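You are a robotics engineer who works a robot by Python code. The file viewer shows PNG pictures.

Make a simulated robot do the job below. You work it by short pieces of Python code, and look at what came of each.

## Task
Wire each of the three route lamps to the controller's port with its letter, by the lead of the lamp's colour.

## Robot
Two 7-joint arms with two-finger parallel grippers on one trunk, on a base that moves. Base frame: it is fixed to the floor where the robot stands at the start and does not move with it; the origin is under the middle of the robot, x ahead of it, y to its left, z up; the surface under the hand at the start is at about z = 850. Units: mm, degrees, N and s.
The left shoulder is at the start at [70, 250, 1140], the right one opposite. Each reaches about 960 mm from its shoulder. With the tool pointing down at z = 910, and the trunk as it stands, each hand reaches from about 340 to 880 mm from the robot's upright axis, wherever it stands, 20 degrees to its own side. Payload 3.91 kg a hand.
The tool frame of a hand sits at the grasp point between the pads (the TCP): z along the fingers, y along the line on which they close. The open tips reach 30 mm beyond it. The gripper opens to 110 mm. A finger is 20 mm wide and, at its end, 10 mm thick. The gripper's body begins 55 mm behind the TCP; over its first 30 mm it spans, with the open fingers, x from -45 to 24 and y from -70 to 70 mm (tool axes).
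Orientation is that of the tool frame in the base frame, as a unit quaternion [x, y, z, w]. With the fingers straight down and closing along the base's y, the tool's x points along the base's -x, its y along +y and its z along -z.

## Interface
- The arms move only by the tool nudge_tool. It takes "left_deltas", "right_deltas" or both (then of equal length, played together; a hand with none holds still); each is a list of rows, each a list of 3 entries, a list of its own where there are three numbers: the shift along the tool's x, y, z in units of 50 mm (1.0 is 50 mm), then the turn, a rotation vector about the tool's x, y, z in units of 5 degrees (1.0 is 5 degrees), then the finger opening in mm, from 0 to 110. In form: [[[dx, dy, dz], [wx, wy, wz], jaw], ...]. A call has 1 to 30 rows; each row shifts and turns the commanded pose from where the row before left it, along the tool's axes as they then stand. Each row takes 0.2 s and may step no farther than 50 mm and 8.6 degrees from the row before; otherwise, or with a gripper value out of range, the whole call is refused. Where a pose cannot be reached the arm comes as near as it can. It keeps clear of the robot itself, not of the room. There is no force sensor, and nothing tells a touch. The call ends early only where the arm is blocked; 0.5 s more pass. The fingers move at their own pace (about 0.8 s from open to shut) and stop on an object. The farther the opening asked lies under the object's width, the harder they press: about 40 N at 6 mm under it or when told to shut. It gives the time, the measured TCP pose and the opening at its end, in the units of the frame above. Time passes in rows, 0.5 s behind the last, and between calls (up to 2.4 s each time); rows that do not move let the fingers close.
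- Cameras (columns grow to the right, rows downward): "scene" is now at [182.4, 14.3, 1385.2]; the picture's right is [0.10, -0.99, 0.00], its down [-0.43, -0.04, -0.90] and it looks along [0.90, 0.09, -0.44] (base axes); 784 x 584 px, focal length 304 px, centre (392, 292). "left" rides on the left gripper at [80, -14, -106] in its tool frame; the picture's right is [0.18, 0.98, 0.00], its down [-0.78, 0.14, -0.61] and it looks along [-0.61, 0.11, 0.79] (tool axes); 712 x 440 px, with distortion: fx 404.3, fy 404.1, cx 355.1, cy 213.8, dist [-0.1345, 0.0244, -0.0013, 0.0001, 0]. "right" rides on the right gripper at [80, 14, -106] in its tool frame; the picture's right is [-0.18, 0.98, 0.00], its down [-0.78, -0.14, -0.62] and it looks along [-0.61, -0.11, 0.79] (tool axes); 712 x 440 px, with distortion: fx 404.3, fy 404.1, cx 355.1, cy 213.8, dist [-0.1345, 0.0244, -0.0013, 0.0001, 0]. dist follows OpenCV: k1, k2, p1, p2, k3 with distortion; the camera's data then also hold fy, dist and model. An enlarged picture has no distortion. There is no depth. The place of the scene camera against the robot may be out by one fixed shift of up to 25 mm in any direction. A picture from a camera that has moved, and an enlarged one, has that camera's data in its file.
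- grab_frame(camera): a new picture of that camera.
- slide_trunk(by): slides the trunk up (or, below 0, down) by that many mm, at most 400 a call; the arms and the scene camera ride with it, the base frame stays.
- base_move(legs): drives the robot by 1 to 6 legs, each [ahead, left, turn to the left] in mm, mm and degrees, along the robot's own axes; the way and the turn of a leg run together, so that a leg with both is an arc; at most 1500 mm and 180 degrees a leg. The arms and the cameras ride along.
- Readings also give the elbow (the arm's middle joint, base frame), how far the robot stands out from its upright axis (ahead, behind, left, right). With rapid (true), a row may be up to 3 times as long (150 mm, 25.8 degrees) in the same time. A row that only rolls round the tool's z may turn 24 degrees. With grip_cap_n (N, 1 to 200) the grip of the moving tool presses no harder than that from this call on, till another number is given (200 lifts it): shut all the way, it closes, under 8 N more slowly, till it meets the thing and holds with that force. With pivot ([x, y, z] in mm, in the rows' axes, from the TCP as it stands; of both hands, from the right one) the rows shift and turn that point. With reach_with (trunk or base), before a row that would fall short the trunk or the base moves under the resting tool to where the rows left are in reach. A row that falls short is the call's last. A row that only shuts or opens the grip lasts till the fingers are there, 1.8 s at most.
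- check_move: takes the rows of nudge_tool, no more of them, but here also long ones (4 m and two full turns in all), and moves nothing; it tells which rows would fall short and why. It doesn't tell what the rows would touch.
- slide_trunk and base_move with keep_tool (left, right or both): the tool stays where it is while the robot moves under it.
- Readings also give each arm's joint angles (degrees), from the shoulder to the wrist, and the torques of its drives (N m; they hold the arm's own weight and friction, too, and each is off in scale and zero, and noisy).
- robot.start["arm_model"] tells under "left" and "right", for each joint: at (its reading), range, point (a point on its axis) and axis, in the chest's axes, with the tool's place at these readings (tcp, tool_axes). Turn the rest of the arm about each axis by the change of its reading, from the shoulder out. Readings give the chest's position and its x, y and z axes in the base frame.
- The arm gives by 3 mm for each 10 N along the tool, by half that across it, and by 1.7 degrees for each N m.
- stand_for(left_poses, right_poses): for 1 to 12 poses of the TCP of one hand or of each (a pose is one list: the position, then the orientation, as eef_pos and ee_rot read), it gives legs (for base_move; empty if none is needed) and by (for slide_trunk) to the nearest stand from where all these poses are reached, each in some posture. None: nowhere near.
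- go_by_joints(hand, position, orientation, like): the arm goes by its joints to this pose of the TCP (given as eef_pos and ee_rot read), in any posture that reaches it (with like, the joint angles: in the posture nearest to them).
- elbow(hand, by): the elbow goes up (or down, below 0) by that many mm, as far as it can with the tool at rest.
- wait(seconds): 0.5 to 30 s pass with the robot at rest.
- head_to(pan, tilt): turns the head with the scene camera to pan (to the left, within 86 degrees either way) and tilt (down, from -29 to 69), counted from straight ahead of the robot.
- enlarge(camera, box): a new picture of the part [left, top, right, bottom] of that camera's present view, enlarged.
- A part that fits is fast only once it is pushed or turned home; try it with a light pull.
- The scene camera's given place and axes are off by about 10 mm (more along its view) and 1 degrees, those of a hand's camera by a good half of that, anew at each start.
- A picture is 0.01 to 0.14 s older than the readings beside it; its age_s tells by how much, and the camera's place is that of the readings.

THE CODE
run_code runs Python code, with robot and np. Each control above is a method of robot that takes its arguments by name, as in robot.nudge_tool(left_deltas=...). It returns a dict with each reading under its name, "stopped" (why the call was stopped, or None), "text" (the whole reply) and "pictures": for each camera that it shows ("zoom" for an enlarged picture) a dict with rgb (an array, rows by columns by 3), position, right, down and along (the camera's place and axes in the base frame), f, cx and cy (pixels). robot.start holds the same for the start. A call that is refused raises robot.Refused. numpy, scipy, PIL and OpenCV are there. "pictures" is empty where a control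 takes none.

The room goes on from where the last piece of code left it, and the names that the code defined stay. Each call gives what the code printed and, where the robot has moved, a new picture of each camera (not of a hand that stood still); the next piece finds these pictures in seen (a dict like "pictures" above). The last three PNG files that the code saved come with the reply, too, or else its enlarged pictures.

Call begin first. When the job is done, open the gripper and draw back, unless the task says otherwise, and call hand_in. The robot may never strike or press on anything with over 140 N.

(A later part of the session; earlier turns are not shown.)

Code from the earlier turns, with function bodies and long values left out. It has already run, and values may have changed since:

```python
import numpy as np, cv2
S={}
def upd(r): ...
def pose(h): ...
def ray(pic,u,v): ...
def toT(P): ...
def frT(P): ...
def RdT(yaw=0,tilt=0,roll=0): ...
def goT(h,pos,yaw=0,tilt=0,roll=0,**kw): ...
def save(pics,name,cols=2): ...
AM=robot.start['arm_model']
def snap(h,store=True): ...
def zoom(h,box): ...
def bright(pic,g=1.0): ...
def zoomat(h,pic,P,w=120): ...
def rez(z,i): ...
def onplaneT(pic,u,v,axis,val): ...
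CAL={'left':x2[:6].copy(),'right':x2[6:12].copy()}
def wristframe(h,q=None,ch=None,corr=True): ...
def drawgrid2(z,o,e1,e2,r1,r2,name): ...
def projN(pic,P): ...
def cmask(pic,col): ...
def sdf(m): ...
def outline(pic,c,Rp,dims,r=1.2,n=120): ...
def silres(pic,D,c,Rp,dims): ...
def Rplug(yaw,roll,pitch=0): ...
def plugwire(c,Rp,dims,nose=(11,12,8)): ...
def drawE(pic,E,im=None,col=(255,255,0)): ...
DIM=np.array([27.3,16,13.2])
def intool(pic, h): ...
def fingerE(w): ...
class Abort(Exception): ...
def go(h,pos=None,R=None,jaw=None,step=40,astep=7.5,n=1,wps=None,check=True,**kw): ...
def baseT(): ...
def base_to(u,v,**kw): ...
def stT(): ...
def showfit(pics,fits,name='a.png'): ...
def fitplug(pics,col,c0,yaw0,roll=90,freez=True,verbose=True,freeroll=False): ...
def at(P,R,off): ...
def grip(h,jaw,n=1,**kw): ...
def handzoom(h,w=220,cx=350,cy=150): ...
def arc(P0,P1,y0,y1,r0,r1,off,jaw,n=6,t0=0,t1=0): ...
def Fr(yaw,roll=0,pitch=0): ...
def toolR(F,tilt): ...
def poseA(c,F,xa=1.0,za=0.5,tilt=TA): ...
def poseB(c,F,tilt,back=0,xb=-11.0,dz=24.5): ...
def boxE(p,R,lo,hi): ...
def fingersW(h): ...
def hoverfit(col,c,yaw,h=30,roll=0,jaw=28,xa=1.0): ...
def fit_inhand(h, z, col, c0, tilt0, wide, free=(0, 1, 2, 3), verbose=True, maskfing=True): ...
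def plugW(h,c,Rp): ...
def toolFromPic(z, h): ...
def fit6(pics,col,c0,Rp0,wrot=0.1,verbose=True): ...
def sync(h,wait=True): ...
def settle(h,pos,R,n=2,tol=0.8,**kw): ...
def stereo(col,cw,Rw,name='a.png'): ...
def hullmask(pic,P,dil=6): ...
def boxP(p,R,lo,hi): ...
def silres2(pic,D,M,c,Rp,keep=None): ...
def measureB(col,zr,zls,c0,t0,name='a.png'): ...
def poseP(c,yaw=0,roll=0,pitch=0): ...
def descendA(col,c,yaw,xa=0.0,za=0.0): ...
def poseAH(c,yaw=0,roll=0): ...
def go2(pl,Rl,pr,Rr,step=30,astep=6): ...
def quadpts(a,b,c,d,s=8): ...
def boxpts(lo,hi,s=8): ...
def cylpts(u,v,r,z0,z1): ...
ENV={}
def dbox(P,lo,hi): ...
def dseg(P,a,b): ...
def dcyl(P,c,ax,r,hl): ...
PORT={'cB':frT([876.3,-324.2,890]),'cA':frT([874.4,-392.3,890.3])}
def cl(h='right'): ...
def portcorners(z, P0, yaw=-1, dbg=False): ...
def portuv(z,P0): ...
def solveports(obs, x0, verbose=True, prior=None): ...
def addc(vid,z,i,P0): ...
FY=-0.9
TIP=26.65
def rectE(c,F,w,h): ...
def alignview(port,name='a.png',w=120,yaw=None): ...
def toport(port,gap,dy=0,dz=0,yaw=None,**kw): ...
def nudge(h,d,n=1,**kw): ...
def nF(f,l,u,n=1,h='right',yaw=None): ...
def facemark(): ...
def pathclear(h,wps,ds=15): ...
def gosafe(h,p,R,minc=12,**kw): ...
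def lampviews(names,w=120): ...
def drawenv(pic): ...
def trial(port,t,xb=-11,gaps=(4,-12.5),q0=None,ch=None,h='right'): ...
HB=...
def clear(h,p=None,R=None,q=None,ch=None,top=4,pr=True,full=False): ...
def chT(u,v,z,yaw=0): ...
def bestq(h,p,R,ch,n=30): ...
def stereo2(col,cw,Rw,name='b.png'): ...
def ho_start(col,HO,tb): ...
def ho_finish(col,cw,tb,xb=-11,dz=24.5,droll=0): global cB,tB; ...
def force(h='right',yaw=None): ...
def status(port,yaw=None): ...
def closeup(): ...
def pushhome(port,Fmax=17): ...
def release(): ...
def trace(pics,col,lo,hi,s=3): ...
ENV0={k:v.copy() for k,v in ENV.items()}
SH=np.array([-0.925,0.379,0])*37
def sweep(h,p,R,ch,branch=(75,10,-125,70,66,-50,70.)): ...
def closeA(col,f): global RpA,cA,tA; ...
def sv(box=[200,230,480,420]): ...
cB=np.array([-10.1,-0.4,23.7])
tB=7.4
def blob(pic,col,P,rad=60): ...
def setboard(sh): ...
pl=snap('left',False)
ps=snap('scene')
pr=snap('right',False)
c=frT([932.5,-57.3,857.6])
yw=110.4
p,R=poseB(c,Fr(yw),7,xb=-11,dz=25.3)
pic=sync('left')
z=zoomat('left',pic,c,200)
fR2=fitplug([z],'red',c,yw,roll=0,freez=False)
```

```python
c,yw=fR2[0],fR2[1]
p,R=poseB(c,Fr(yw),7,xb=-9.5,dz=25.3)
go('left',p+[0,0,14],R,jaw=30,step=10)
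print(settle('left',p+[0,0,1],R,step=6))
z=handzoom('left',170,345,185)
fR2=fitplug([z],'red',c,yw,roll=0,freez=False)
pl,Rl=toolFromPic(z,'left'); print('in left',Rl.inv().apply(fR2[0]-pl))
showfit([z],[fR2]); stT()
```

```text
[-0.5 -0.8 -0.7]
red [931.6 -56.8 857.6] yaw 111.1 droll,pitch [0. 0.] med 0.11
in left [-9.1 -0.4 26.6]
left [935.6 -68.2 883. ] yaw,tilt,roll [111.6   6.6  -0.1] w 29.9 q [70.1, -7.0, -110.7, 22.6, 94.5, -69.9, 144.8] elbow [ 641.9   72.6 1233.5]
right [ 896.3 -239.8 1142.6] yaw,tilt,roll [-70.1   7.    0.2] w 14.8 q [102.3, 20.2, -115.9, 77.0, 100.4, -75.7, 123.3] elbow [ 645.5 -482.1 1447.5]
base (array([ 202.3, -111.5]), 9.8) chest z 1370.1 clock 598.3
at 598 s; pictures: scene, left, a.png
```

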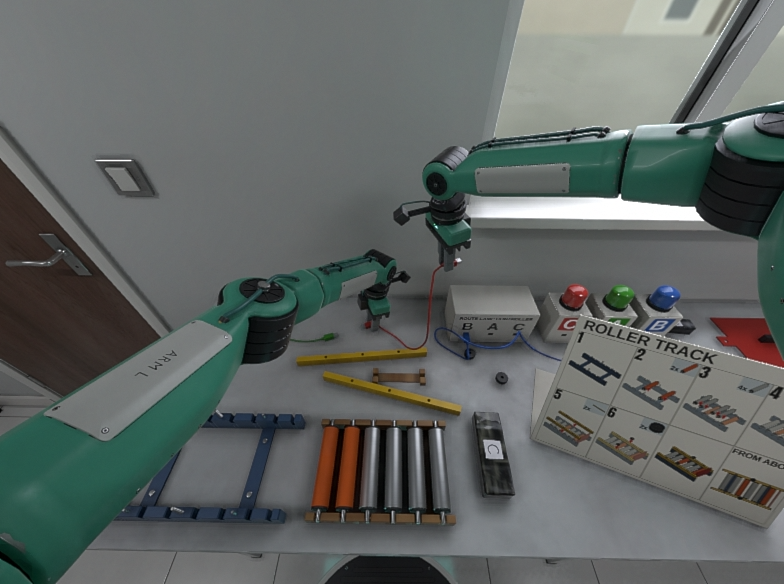

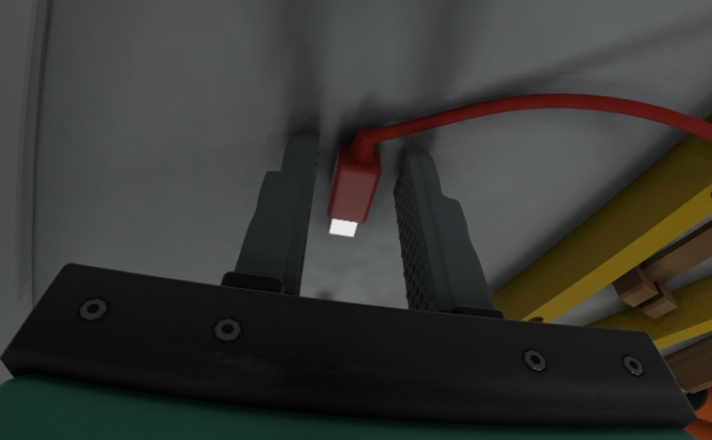

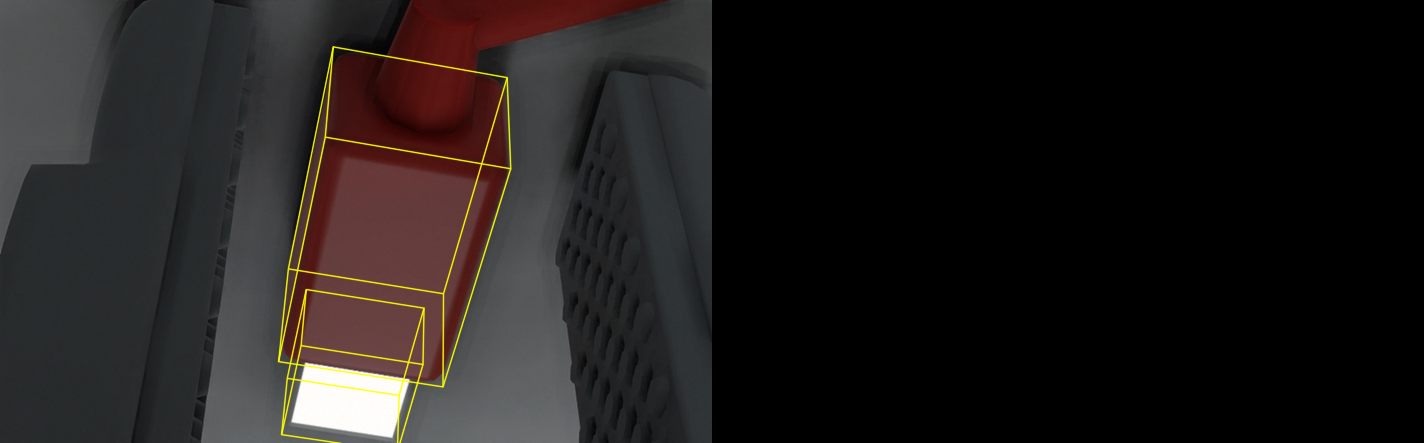

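```python
nudge('left',[0,0,-1.0]); sync('left')
pl,Rl=pose('left'); c0=Rl.inv().apply(fR2[0]-pl); print(c0)
print(grip('left',0,3,grip_cap_n=15)); print(grip('left',0,3,grip_cap_n=200))
z0=handzoom('left',170,350,190)
nudge('left',[0,0,25],n=3); sync('left')
z=handzoom('left',170,350,190)
c0[1]=0
cL,tL,RpL,zt=fit_inhand('left',z,'red',c0,6.8,True,free=(0,1))
E=plugwire(cL,RpL,DIM,(13,12,8))
save([drawE(intool(z0,'left'),E),drawE(zt,E)],'a.png'); stT()
```

```text
[-9.3  0.2 25.9]
15.3
14.8
in hand left [-10.3   0.2  25.9] tilt 6.8 med 0.35
left [934.8 -67.2 907. ] yaw,tilt,roll [111.3   6.9  -0.1] w 14.8 q [73.7, -4.0, -112.7, 30.5, 95.9, -70.7, 148.8] elbow [ 651.5   94.1 1253.6]
right [ 896.3 -239.7 1142.6] yaw,tilt,roll [-70.1   7.    0.2] w 14.8 q [102.3, 20.2, -115.9, 77.0, 100.4, -75.6, 123.3] elbow [ 645.5 -482.1 1447.5]
base (array([ 202.3, -111.5]), 9.8) chest z 1370.4 clock 604.9
at 605 s; pictures: scene, left, a.png
```

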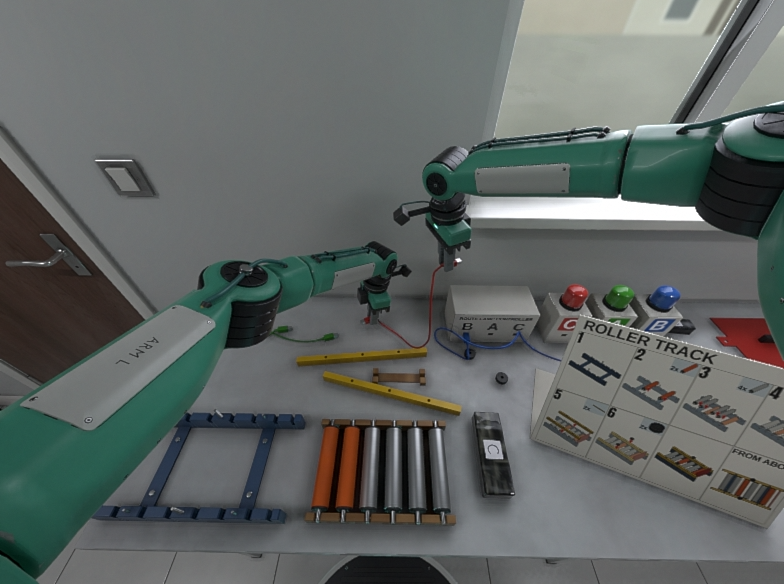

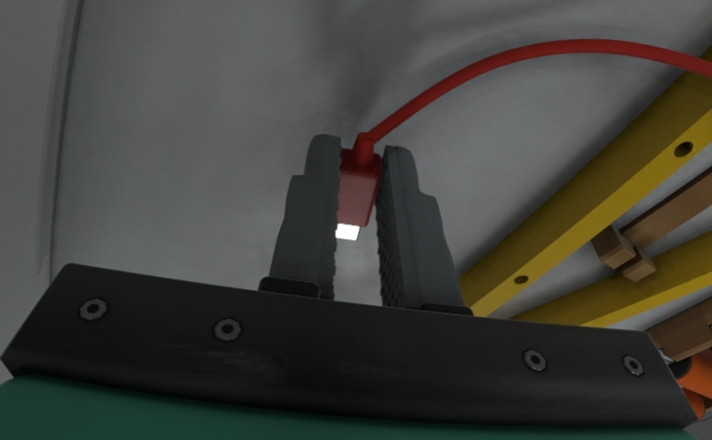

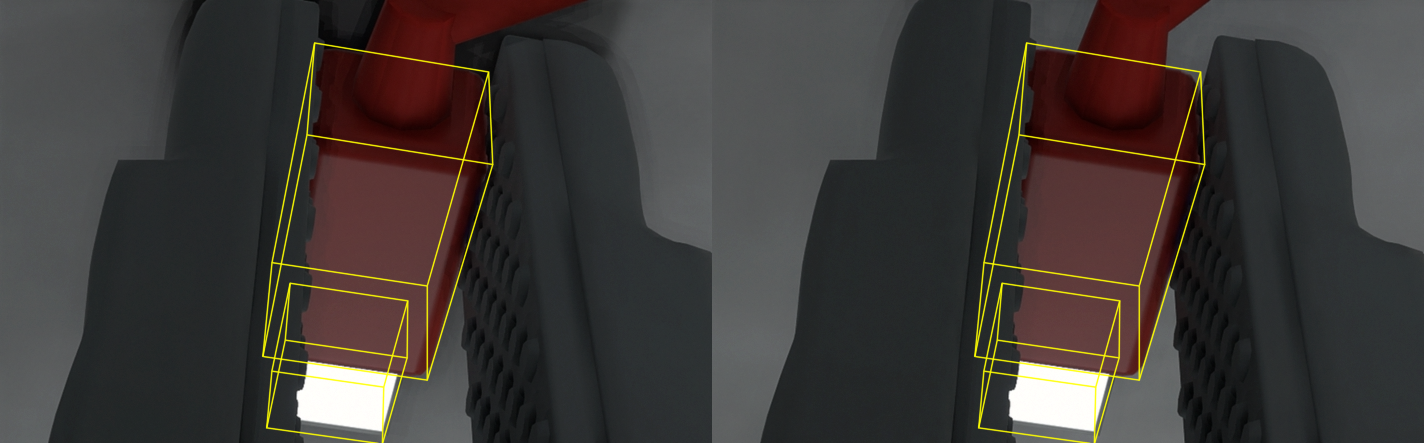

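```python
HOLD={'right':[np.array(cB,float),tB],'left':[np.array([-9.4,0,25.9]),6.8]}
goT('left',[900,-40,1000],90,7,step=25)
go2(frT([850,-10,1143]),RdT(50,7),frT([850,-250,1143]),RdT(-45,7),step=25)
upd(robot.slide_trunk(by=130)); stT()
cl('left');cl('right')
```

```text
left [ 850.    -8.7 1274.1] yaw,tilt,roll [49.6  7.4 -0.2] w 14.8 q [100.5, 23.2, -110.7, 88.4, 93.2, -76.6, 113.8] elbow [ 640.9  279.  1563.2]
right [ 848.6 -251.3 1273.2] yaw,tilt,roll [-45.    6.6   0. ] w 14.8 q [104.0, 26.5, -115.9, 90.4, 96.0, -72.5, 105.9] elbow [ 629.6 -525.  1581.8]
base (array([ 202.3, -111.5]), 9.8) chest z 1501.9 clock 611.7
left [(141, 'body', 'wall'), (166, 'sidebox', 'wall'), (168, 'wrist', 'wall'), (179, 'flange', 'wall')] q [100, 23, -111, 88, 93, -77, 114]
right [(139, 'fingers', 'sill'), (145, 'body', 'wall'), (166, 'sidebox', 'wall'), (169, 'wrist', 'wall')] q [104, 26, -116, 90, 96, -72, 106]
at 612 s; pictures: scene, right, left
```

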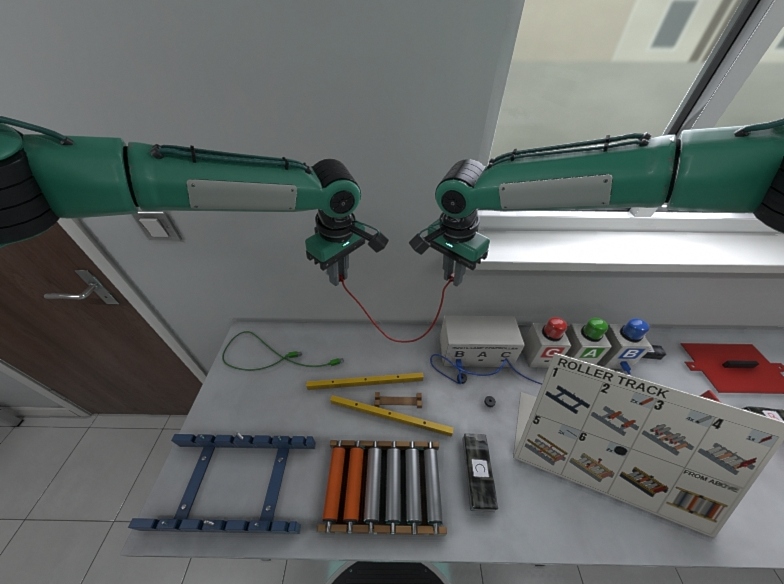

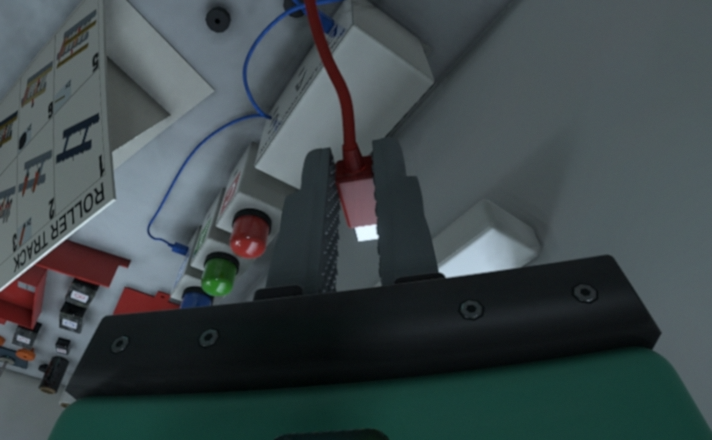

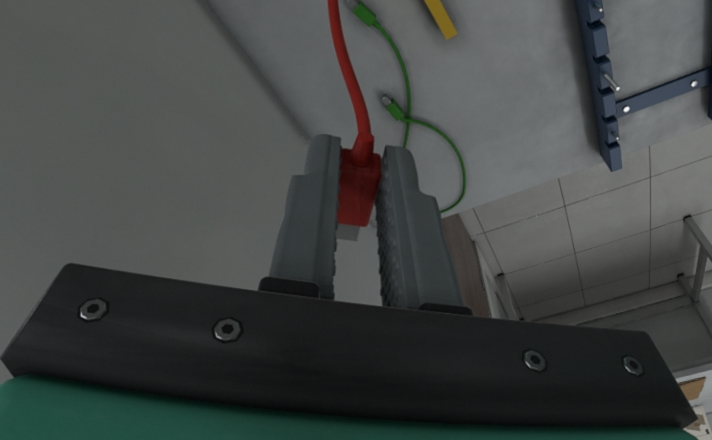

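```python
ps=snap('scene')
m=cmask(ps,'red'); 
def onu(pic,x,y,u):
    o,d=ray(pic,x,y); oT=toT(o); dT=toT(o+d)-oT
    return oT+dT*(u-oT[0])/dT[0]
pts=[(343,280),(348,290),(360,305),(372,323),(384,336),(398,341),(415,339),(430,331),(439,316),(442,300),(445,287),(450,281)]
us=[845,835,828,822,820,820,820,820,822,828,835,845]
P=np.array([onu(ps,x,y,u) for (x,y),u in zip(pts,us)]); print(P); print('len',np.linalg.norm(np.diff(P,axis=0),axis=1).sum())
print(toT(plugW('left',HOLD['left'][0],np.eye(3))[0]),toT(plugW('right',cB,np.eye(3))[0]))
save([zoom('scene',[300,240,500,390])],'a.png',1)
```

```text
[[ 845.    -6.7 1262.7]
 [ 835.   -16.3 1242.5]
 [ 828.   -39.7 1202.1]
 [ 822.   -64.2 1145.7]
 [ 820.   -91.6 1097.4]
 [ 820.  -126.4 1076.4]
 [ 820.  -168.6 1084.7]
 [ 820.  -203.2 1117.2]
 [ 822.  -219.3 1170.7]
 [ 828.  -221.4 1218. ]
 [ 835.  -224.8 1251.1]
 [ 845.  -235.7 1259.3]]
len 474.77157599794054
[ 858.3    1.1 1248.4] [ 858.2 -259.3 1251.7]
at 613 s; pictures: scene, a.png
```

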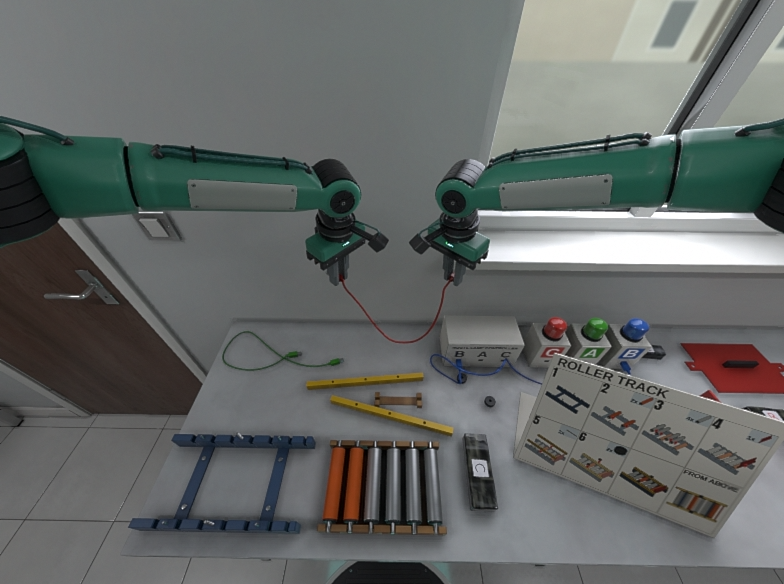

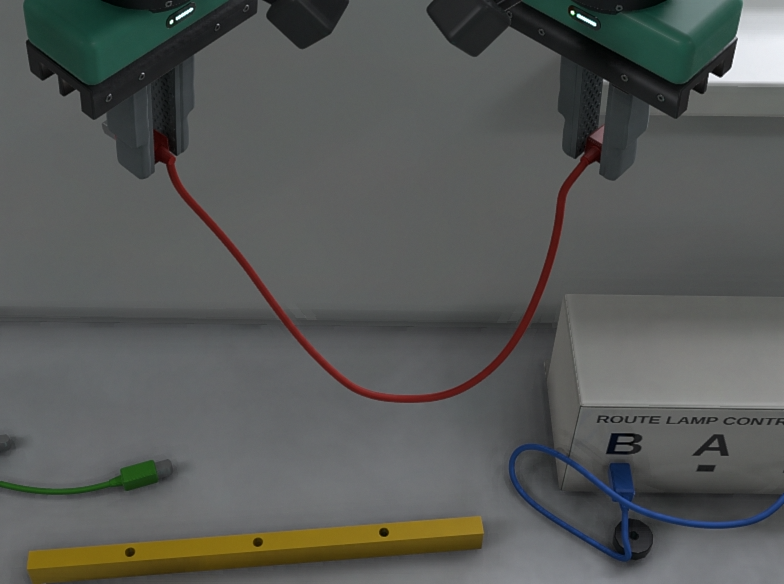

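```python
base_to(235,-440); stT()
PORT_lC=PORT['lC']; print(toT(PORT_lC))
def pp(h,c,yaw=0,roll=0,pitch=0):
    cc,t=HOLD[h]; R=toolR(Fr(yaw,roll,pitch),t); return at(c,R,cc),R
G=lambda port,gap,dy=0,dz=0: port+Fr(FY).apply([-TIP-gap,dy,dz])
for v in(-680,-700,-720,-740,-760,-780):
    dy=v+592
    for dzz in(330,200,120,60,10):
        p,R=pp('right',G(PORT_lC,15,dy,dzz),FY)
        print(v,dzz,end=' '); clear('right',p,R,top=2)
```

```text
base (array([ 233.7, -436.6]), 9.8)
left [ 883.3 -336.6 1273.5] yaw,tilt,roll [49.7  7.4 -0.3] w 14.8 q [100.5, 23.2, -110.7, 88.4, 93.2, -76.5, 113.7] elbow [ 676.6  -47.9 1564.8]
right [ 882.2 -577.4 1272.3] yaw,tilt,roll [-45.    6.6  -0.1] w 14.8 q [104.0, 26.5, -115.9, 90.4, 96.0, -72.5, 105.9] elbow [ 661.8 -853.2 1582.6]
base (array([ 233.7, -436.6]), 9.8) chest z 1500.9 clock 615.2
[ 871.4 -592.3  891.2]
-680 330 right [(151, 'fingers', 'board'), (172, 'fingers', 'sill')] q [105, 45, -120, 107, 88, -65, 62]
-680 200 right [(84, 'cam', 'board'), (85, 'fingers', 'lampA')] q [95, 40, -128, 101, 78, -52, 67]
-680 120 right [(20, 'cam', 'board'), (46, 'camarm', 'board')] q [87, 35, -130, 93, 74, -45, 69]
-680 60 right [(24, 'cam', 'board'), (39, 'camarm', 'board')] q [81, 32, -132, 86, 73, -40, 69]
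-680 10 right [(29, 'sidebox', 'lampA'), (39, 'body', 'lampA')] q [76, 28, -132, 79, 73, -37, 68]
-700 330 right [(156, 'fingers', 'board'), (172, 'fingers', 'sill')] q [105, 47, -121, 108, 88, -65, 60]
-700 200 right [(85, 'fingers', 'lampA'), (87, 'cam', 'board')] q [95, 42, -128, 101, 79, -52, 64]
-700 120 right [(25, 'cam', 'board'), (52, 'camarm', 'board')] q [87, 37, -131, 93, 75, -45, 66]
-700 60 right [(30, 'cam', 'board'), (40, 'fingers', 'lampA')] q [81, 34, -132, 86, 73, -40, 67]
-700 10 right [(29, 'sidebox', 'lampA'), (39, 'body', 'lampA')] q [76, 30, -133, 79, 73, -36, 66]
-720 330 right [(162, 'fingers', 'board'), (173, 'fingers', 'sill')] q [106, 50, -121, 107, 88, -65, 58]
-720 200 right [(85, 'fingers', 'lampA'), (91, 'cam', 'board')] q [95, 44, -128, 101, 79, -51, 62]
-720 120 right [(30, 'cam', 'board'), (53, 'fingers', 'lampA')] q [88, 40, -131, 93, 75, -44, 64]
-720 60 right [(37, 'cam', 'board'), (41, 'fingers', 'lampA')] q [81, 36, -132, 86, 74, -39, 64]
-720 10 right [(29, 'sidebox', 'lampA'), (38, 'body', 'lampB')] q [76, 32, -133, 79, 74, -35, 63]
-740 330 right [(168, 'fingers', 'board'), (173, 'fingers', 'sill')] q [106, 52, -122, 107, 88, -65, 55]
-740 200 right [(85, 'fingers', 'lampA'), (94, 'cam', 'board')] q [95, 46, -129, 100, 79, -51, 59]
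-740 120 right [(36, 'cam', 'board'), (53, 'fingers', 'lampA')] q [88, 42, -132, 93, 76, -43, 61]
-740 60 right [(41, 'fingers', 'lampA'), (43, 'cam', 'board')] q [81, 38, -133, 86, 75, -38, 62]
-740 10 right [(30, 'sidebox', 'lampA'), (35, 'sidebox', 'lampB')] q [76, 34, -133, 79, 75, -34, 61]
-760 330 right [(173, 'fingers', 'sill'), (174, 'fingers', 'board')] q [106, 54, -122, 107, 88, -65, 52]
-760 200 right [(89, 'fingers', 'lampA'), (91, 'fingers', 'lampB')] q [96, 49, -129, 100, 80, -51, 56]
-760 120 right [(42, 'cam', 'board'), (53, 'fingers', 'lampB')] q [88, 44, -132, 93, 77, -43, 59]
-760 60 right [(40, 'fingers', 'lampB'), (41, 'fingers', 'lampA')] q [81, 40, -133, 85, 75, -37, 59]
-760 10 right [(29, 'sidebox', 'lampB'), (30, 'sidebox', 'lampA')] q [76, 36, -133, 78, 76, -33, 58]
-780 330 right [(174, 'fingers', 'sill'), (180, 'fingers', 'board')] q [106, 57, -122, 106, 88, -65, 50]
-780 200 right [(86, 'fingers', 'lampB'), (97, 'fingers', 'lampA')] q [96, 51, -129, 100, 80, -51, 54]
-780 120 right [(48, 'cam', 'board'), (53, 'fingers', 'lampB')] q [88, 46, -132, 92, 77, -42, 56]
-780 60 right [(40, 'fingers', 'lampB'), (43, 'fingers', 'lampA')] q [81, 41, -133, 85, 77, -37, 56]
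-780 10 right [(29, 'sidebox', 'lampB'), (32, 'sidebox', 'lampA')] q [76, 38, -133, 78, 77, -33, 55]
at 615 s; pictures: scene, right, left
```

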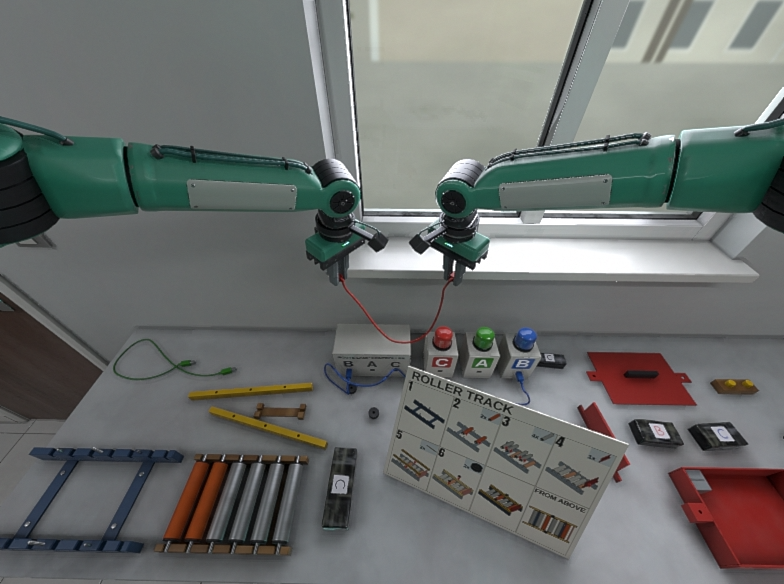

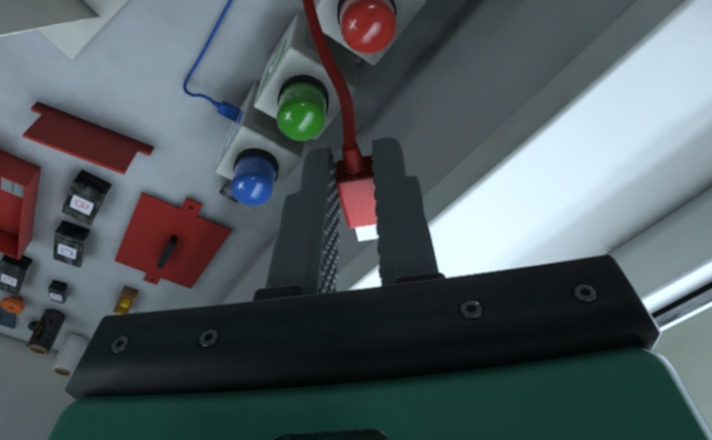

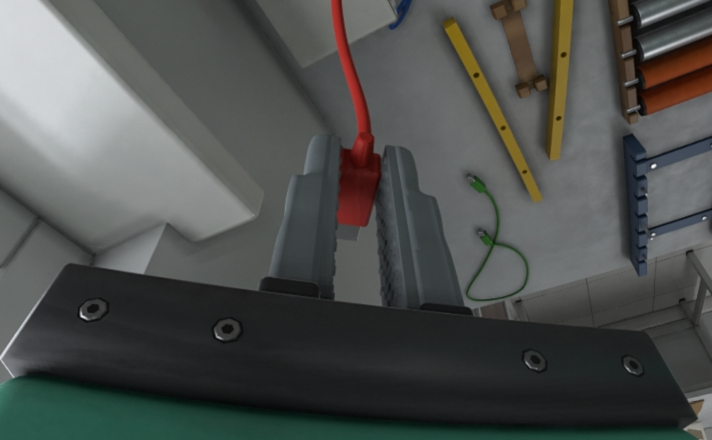

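```python
lC=PORT['lC']
go2(frT([850,-390,1270]),RdT(35,7),*pp('right',G(lC,15,-115,330),FY),step=20)
pathclear('right',[pp('right',G(lC,15,-115,170),FY)]); pathclear('left',[(frT([850,-400,1190]),RdT(35,7))])
go2(frT([850,-400,1190]),RdT(35,7),*pp('right',G(lC,15,-115,170),FY),step=20)
pic=sync('right'); save([drawenv(pic)],'a.png',1); stT(); cl('right'); cl('left')
```

```text
worst at [ 814.9 -706.  1083.4] right [(63, 'cam', 'board'), (70, 'fingers', 'lampA'), (87, 'body', 'board')] q [89, 43, -125, 98, 76, -51, 63]
worst at [ 850. -400. 1190.] left [(111, 'body', 'sill'), (126, 'fingers', 'sill'), (128, 'fingers', 'board')] q [93, 16, -112, 87, 87, -70, 108]
left [ 850.4 -401.  1193.5] yaw,tilt,roll [35.1  7.2 -0.1] w 14.8 q [92.9, 16.4, -112.4, 88.7, 86.1, -70.4, 108.9] elbow [ 693.2  -94.8 1519. ]
right [ 816.1 -705.3 1086.1] yaw,tilt,roll [-0.9  7.5 -0. ] w 14.8 q [88.8, 43.3, -124.6, 98.4, 74.5, -51.5, 63.5] elbow [ 604.4 -952.6 1490.1]
base (array([ 233.7, -436.5]), 9.9) chest z 1507.0 clock 620.4
right [(65, 'cam', 'board'), (70, 'fingers', 'lampA'), (89, 'body', 'board'), (93, 'camarm', 'board')] q [89, 43, -125, 98, 74, -52, 64]
left [(112, 'body', 'sill'), (126, 'fingers', 'sill'), (129, 'fingers', 'board'), (130, 'sidebox', 'sill')] q [93, 16, -112, 89, 86, -70, 109]
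at 620 s; pictures: scene, right, left, a.png
```

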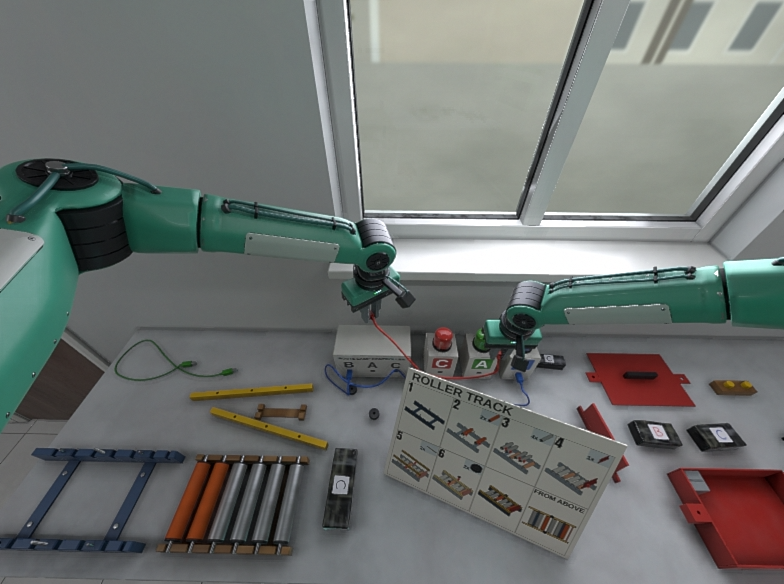

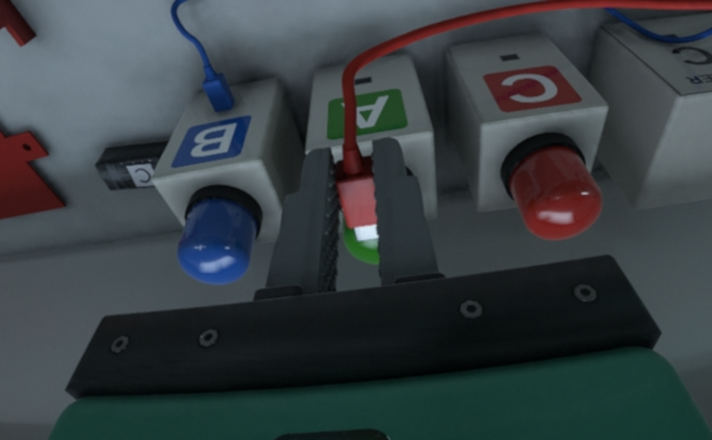

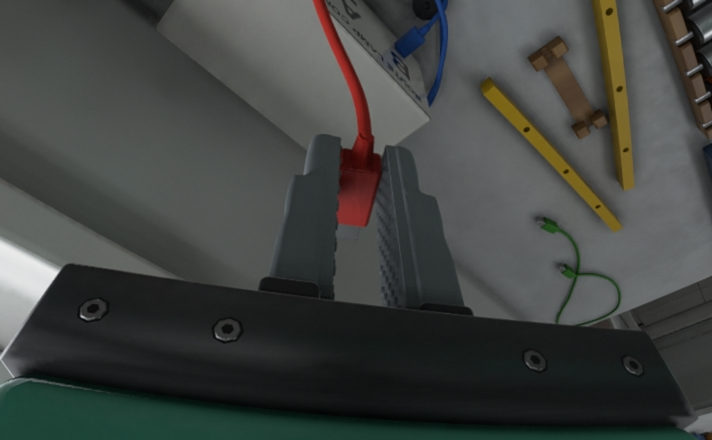

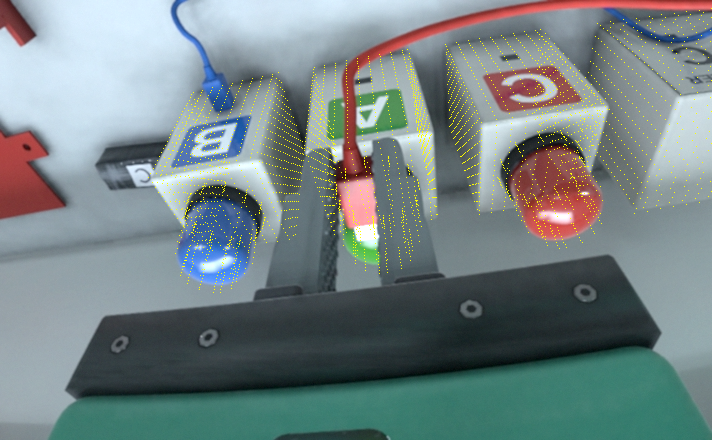

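```python
w1=pp('right',G(lC,15,-115,70),FY); w2=pp('right',G(lC,14,-95,14),FY); w3=pp('right',G(lC,10,-50,10),FY); w4=pp('right',G(lC,6,0,4),FY)
print(pathclear('right',[w1,w2])); print(pathclear('right',[w1,w2,w3])); print(pathclear('right',[w1,w2,w3,w4]))
go2(frT([850,-400,1140]),RdT(35,7),*w1,step=15); cl('right'); cl('left')
gosafe('right',*w2,step=12)
gosafe('right',*w3,step=10)
stT(); save([sv([330,280,570,460])],'a.png',1)
```

```text
worst at [ 815.3 -705.8 1017.6] right [(18, 'cam', 'board'), (44, 'fingers', 'lampA'), (48, 'camarm', 'board')] q [82, 39, -125, 91, 72, -46, 64]
17.605717465879213
worst at [ 815.3 -705.8 1017.6] right [(18, 'cam', 'board'), (44, 'fingers', 'lampA'), (48, 'camarm', 'board')] q [82, 39, -125, 91, 72, -46, 64]
17.605717465879213
worst at [ 825.7 -591.2  917.4] right [(11, 'cam', 'rib1'), (20, 'sidebox', 'lampC'), (29, 'body', 'lampC')] q [70, 21, -123, 73, 70, -44, 70]
11.121594252001813
right [(29, 'cam', 'board'), (42, 'fingers', 'lampA'), (46, 'camarm', 'board'), (48, 'sidebox', 'lampA')] q [76, 39, -122, 87, 69, -46, 63]
left [(96, 'body', 'sill'), (106, 'cam', 'board'), (109, 'sidebox', 'sill'), (118, 'fingers', 'board')] q [88, 15, -115, 85, 84, -67, 108]
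worst at [ 816.2 -686.   927.4] right [(32, 'sidebox', 'lampA'), (39, 'body', 'lampA'), (39, 'fingers', 'lampA')] q [70, 33, -122, 79, 68, -42, 63]
right [(32, 'sidebox', 'lampA'), (40, 'body', 'lampA'), (40, 'fingers', 'lampA')] q [70, 33, -122, 79, 68, -42, 64]
worst at [ 820.9 -641.1  923.4] right [(27, 'sidebox', 'lampA'), (27, 'sidebox', 'lampC'), (34, 'body', 'lampA')] q [69, 28, -121, 76, 68, -44, 66]
right [(26, 'sidebox', 'lampA'), (27, 'sidebox', 'lampC'), (33, 'body', 'lampA')] q [70, 28, -121, 77, 68, -44, 67]
left [ 849.2 -399.4 1136.6] yaw,tilt,roll [35.2  6.7  0.2] w 14.8 q [88.4, 14.8, -114.9, 85.0, 83.6, -66.8, 108.5] elbow [ 691.2 -104.8 1487. ]
right [ 821.1 -643.1  923. ] yaw,tilt,roll [-0.9  7.4 -0. ] w 14.8 q [69.5, 28.2, -121.3, 77.2, 67.6, -43.7, 66.9] elbow [ 636.3 -861.4 1373.6]
base (array([ 233.7, -436.5]), 9.9) chest z 1505.0 clock 626.9
at 627 s; pictures: scene, right, left, a.png
```

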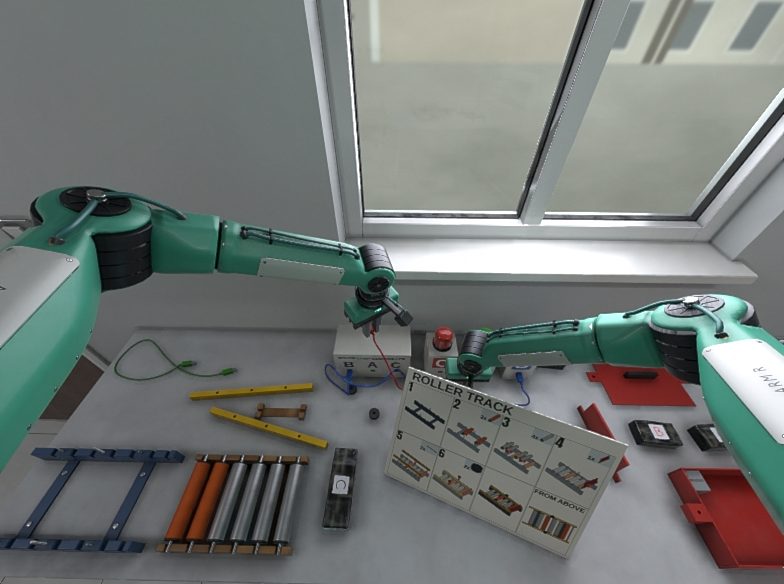

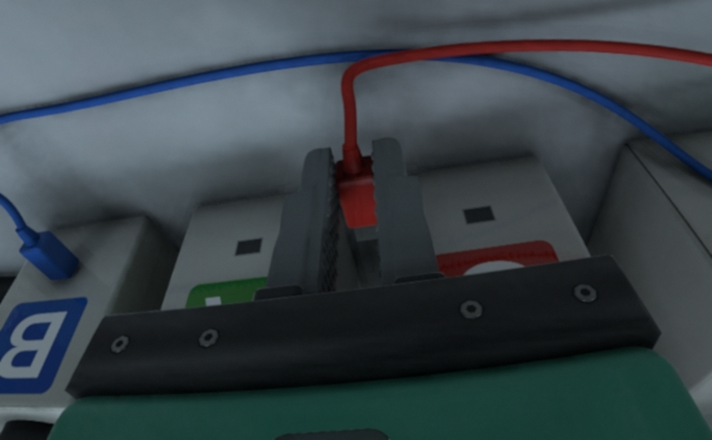

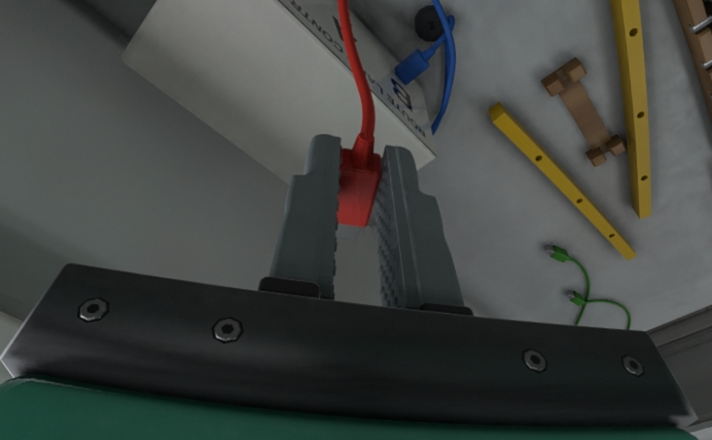

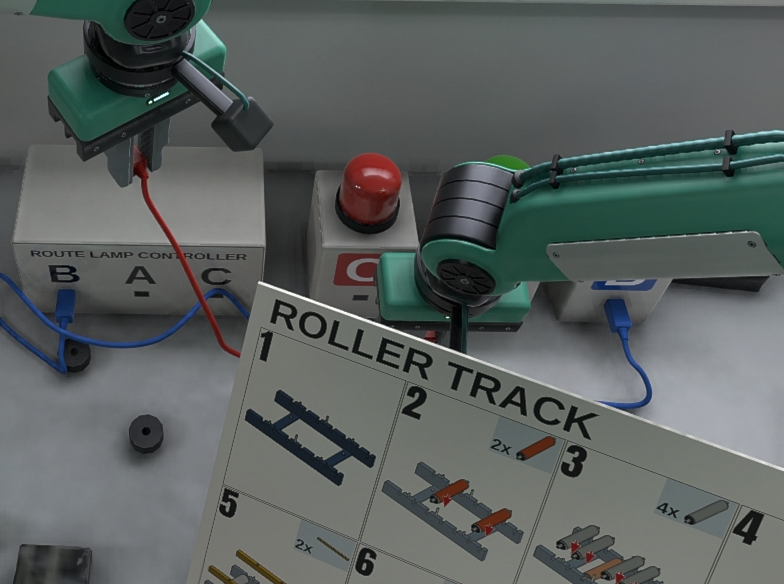

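```python
sb0=sv([330,280,570,460])
gosafe('right',*pp('right',G(lC,6,-15,3),FY),step=8,minc=9)
print(toport(lC,4.5,step=5)); cl('right')
z=alignview(lC); TQ0=np.array(S['right_joint torques'])
save([sv([330,280,570,460])],'b.png',1)
```

```text
worst at [ 825.4 -606.2  916.4] right [(19, 'sidebox', 'lampC'), (21, 'cam', 'rib1'), (28, 'body', 'lampA')] q [68, 23, -120, 73, 68, -45, 68]
right [(18, 'sidebox', 'lampC'), (20, 'cam', 'rib1'), (27, 'body', 'lampA')] q [68, 24, -120, 74, 67, -45, 68]
[-0.5  0.   0.3]
right [(10, 'cam', 'rib1'), (16, 'sidebox', 'lampC'), (27, 'body', 'lampC'), (28, 'body', 'lampA')] q [68, 22, -120, 73, 68, -45, 69]
gap 4.9 off (lat,up) [-0.   0.5] angles [-0.  -0.1 -0. ]
at 631 s; pictures: scene, right, a.png, b.png
```

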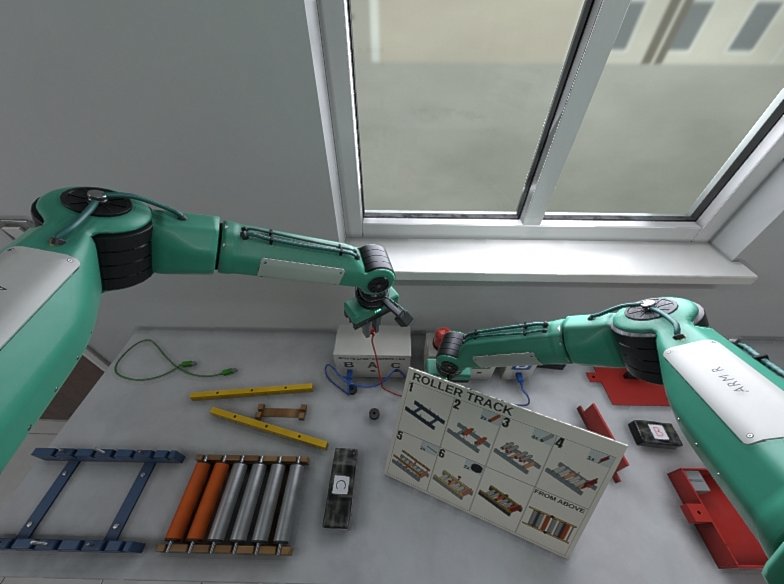

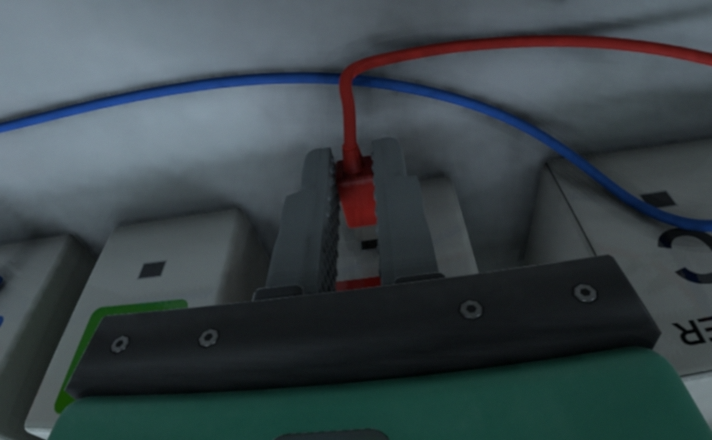

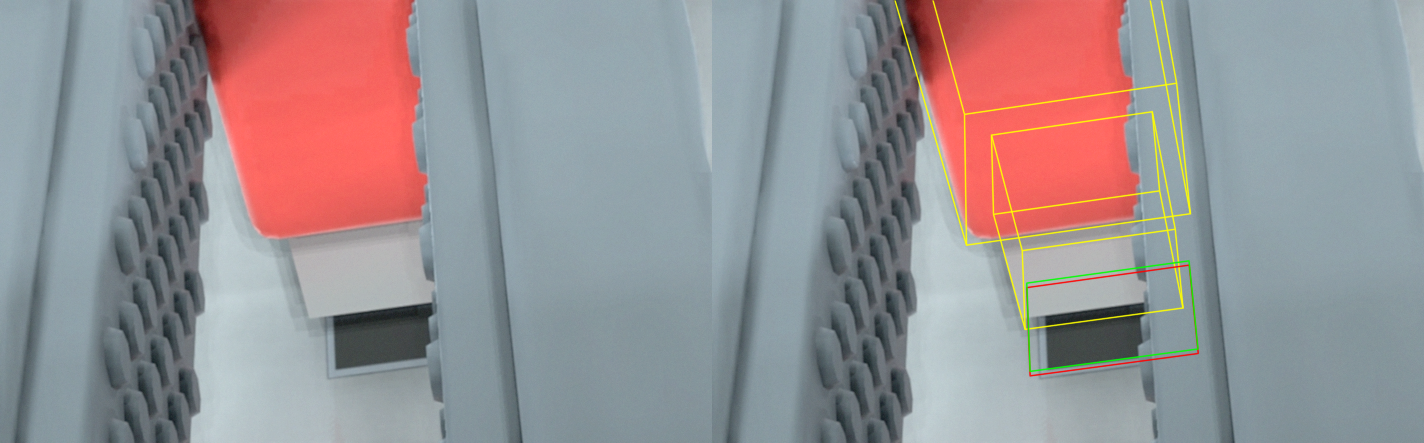

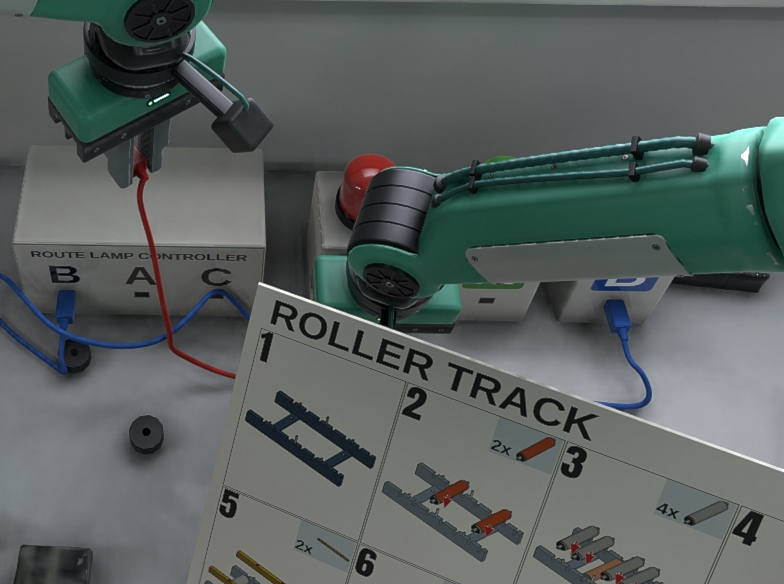

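```python
nF(2.0,1.0,0.3); z=alignview(lC,'b.png'); TQ0=np.array(S['right_joint torques'])
nF(3.0,0,0,n=2); upd(robot.wait(seconds=.5)); status(lC); i1=closeup()
nF(3.0,0,0,n=2); upd(robot.wait(seconds=.5)); status(lC); i2=closeup()
save([i1,i2],'a.png'); cl('right')
```

```text
gap 3.0 off (lat,up) [1.3 0.8] angles [-0. -0.  0.]
depth 1.0 lat,up [0.5 1. ] ang [ 0.1 -0.  -0.1] F -0.3 w 14.8
depth 2.5 lat,up [ 0.6 -0.2] ang [ 0.1  0.  -0.1] F 1.7 w 14.8
right [(13, 'sidebox', 'lampC'), (17, 'cam', 'rib1'), (20, 'body', 'lampC'), (20, 'body', 'lampA')] q [67, 22, -120, 71, 69, -45, 67]
at 635 s; pictures: scene, right, b.png, a.png
```

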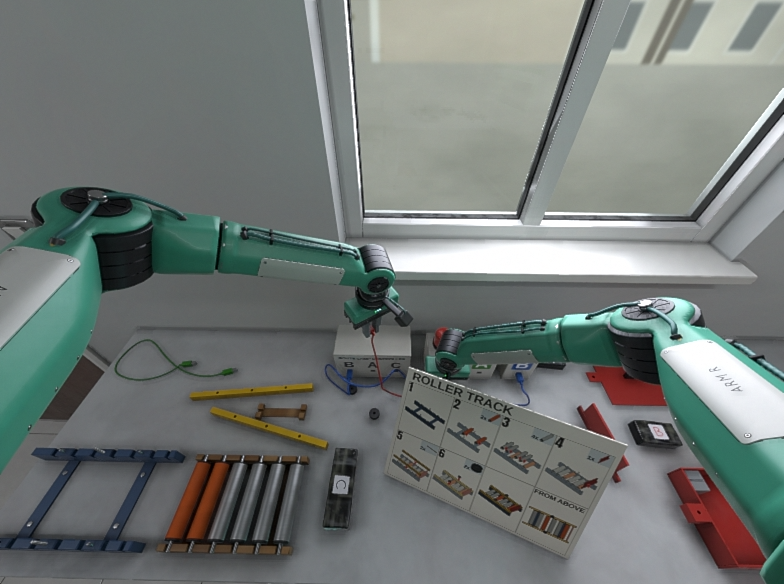

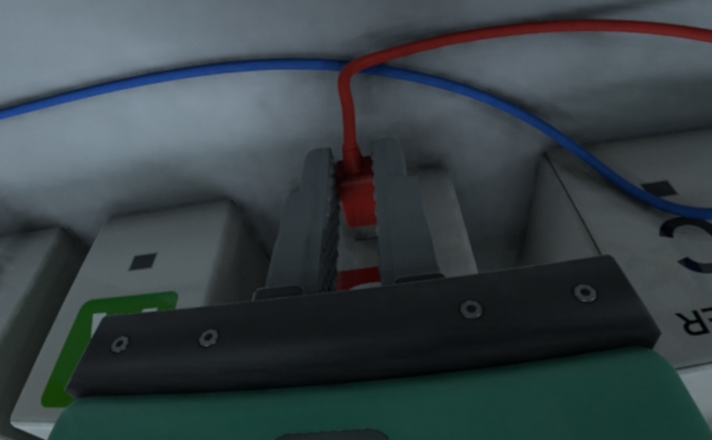

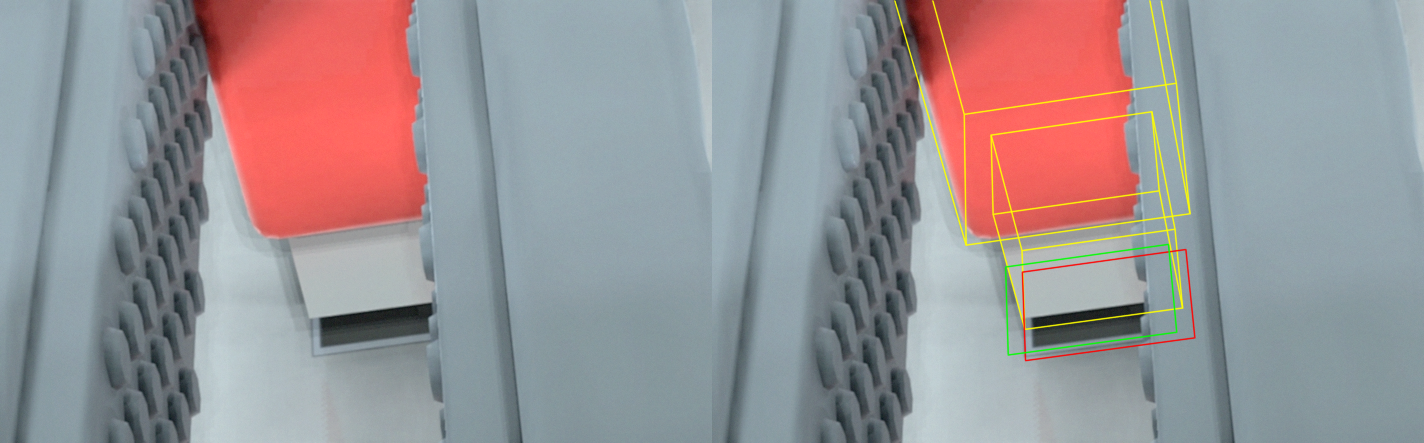

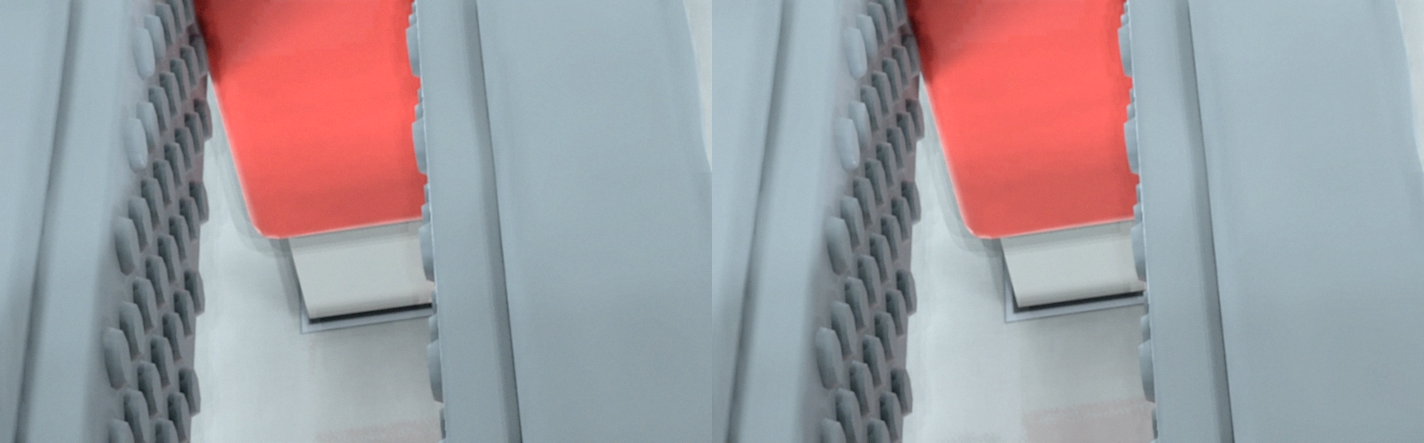

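```python
pushhome(lC); cl('right')
```

```text
depth 5.2 lat,up [1.5 0.6] ang [ 0.1  0.1 -0. ] F 2.3 w 14.8
depth 6.0 lat,up [1.6 1.1] ang [ 0.   0.2 -0.1] F 5.5 w 14.8
depth 9.8 lat,up [0.5 1.7] ang [-0.1  0.1 -0.2] F 5.9 w 14.8
depth 10.7 lat,up [1.  1.7] ang [0.  0.4 0.1] F 8.5 w 14.8
depth 12.6 lat,up [ 1.  -0.1] ang [ 0.1  0.8 -0.1] F 13.4 w 14.8
depth 12.4 lat,up [1.5 1. ] ang [ 0.1  1.2 -0.1] F 19.8 w 14.8
pull
depth 11.9 lat,up [0.9 0.5] ang [ 0.1 -0.4  0.2] F -6.4 w 14.8
reseat
depth 11.9 lat,up [0.8 0.8] ang [ 0.   1.  -0.2] F 19.8 w 14.8
depth 11.6 lat,up [0.7 1.4] ang [ 0.  -0.3 -0. ] F -3.3 w 14.8
right [(7, 'sidebox', 'lampC'), (11, 'body', 'lampC'), (12, 'body', 'lampA'), (14, 'fingers', 'lampC')] q [67, 21, -119, 70, 69, -45, 66]
at 647 s; pictures: scene, right, a.png
```

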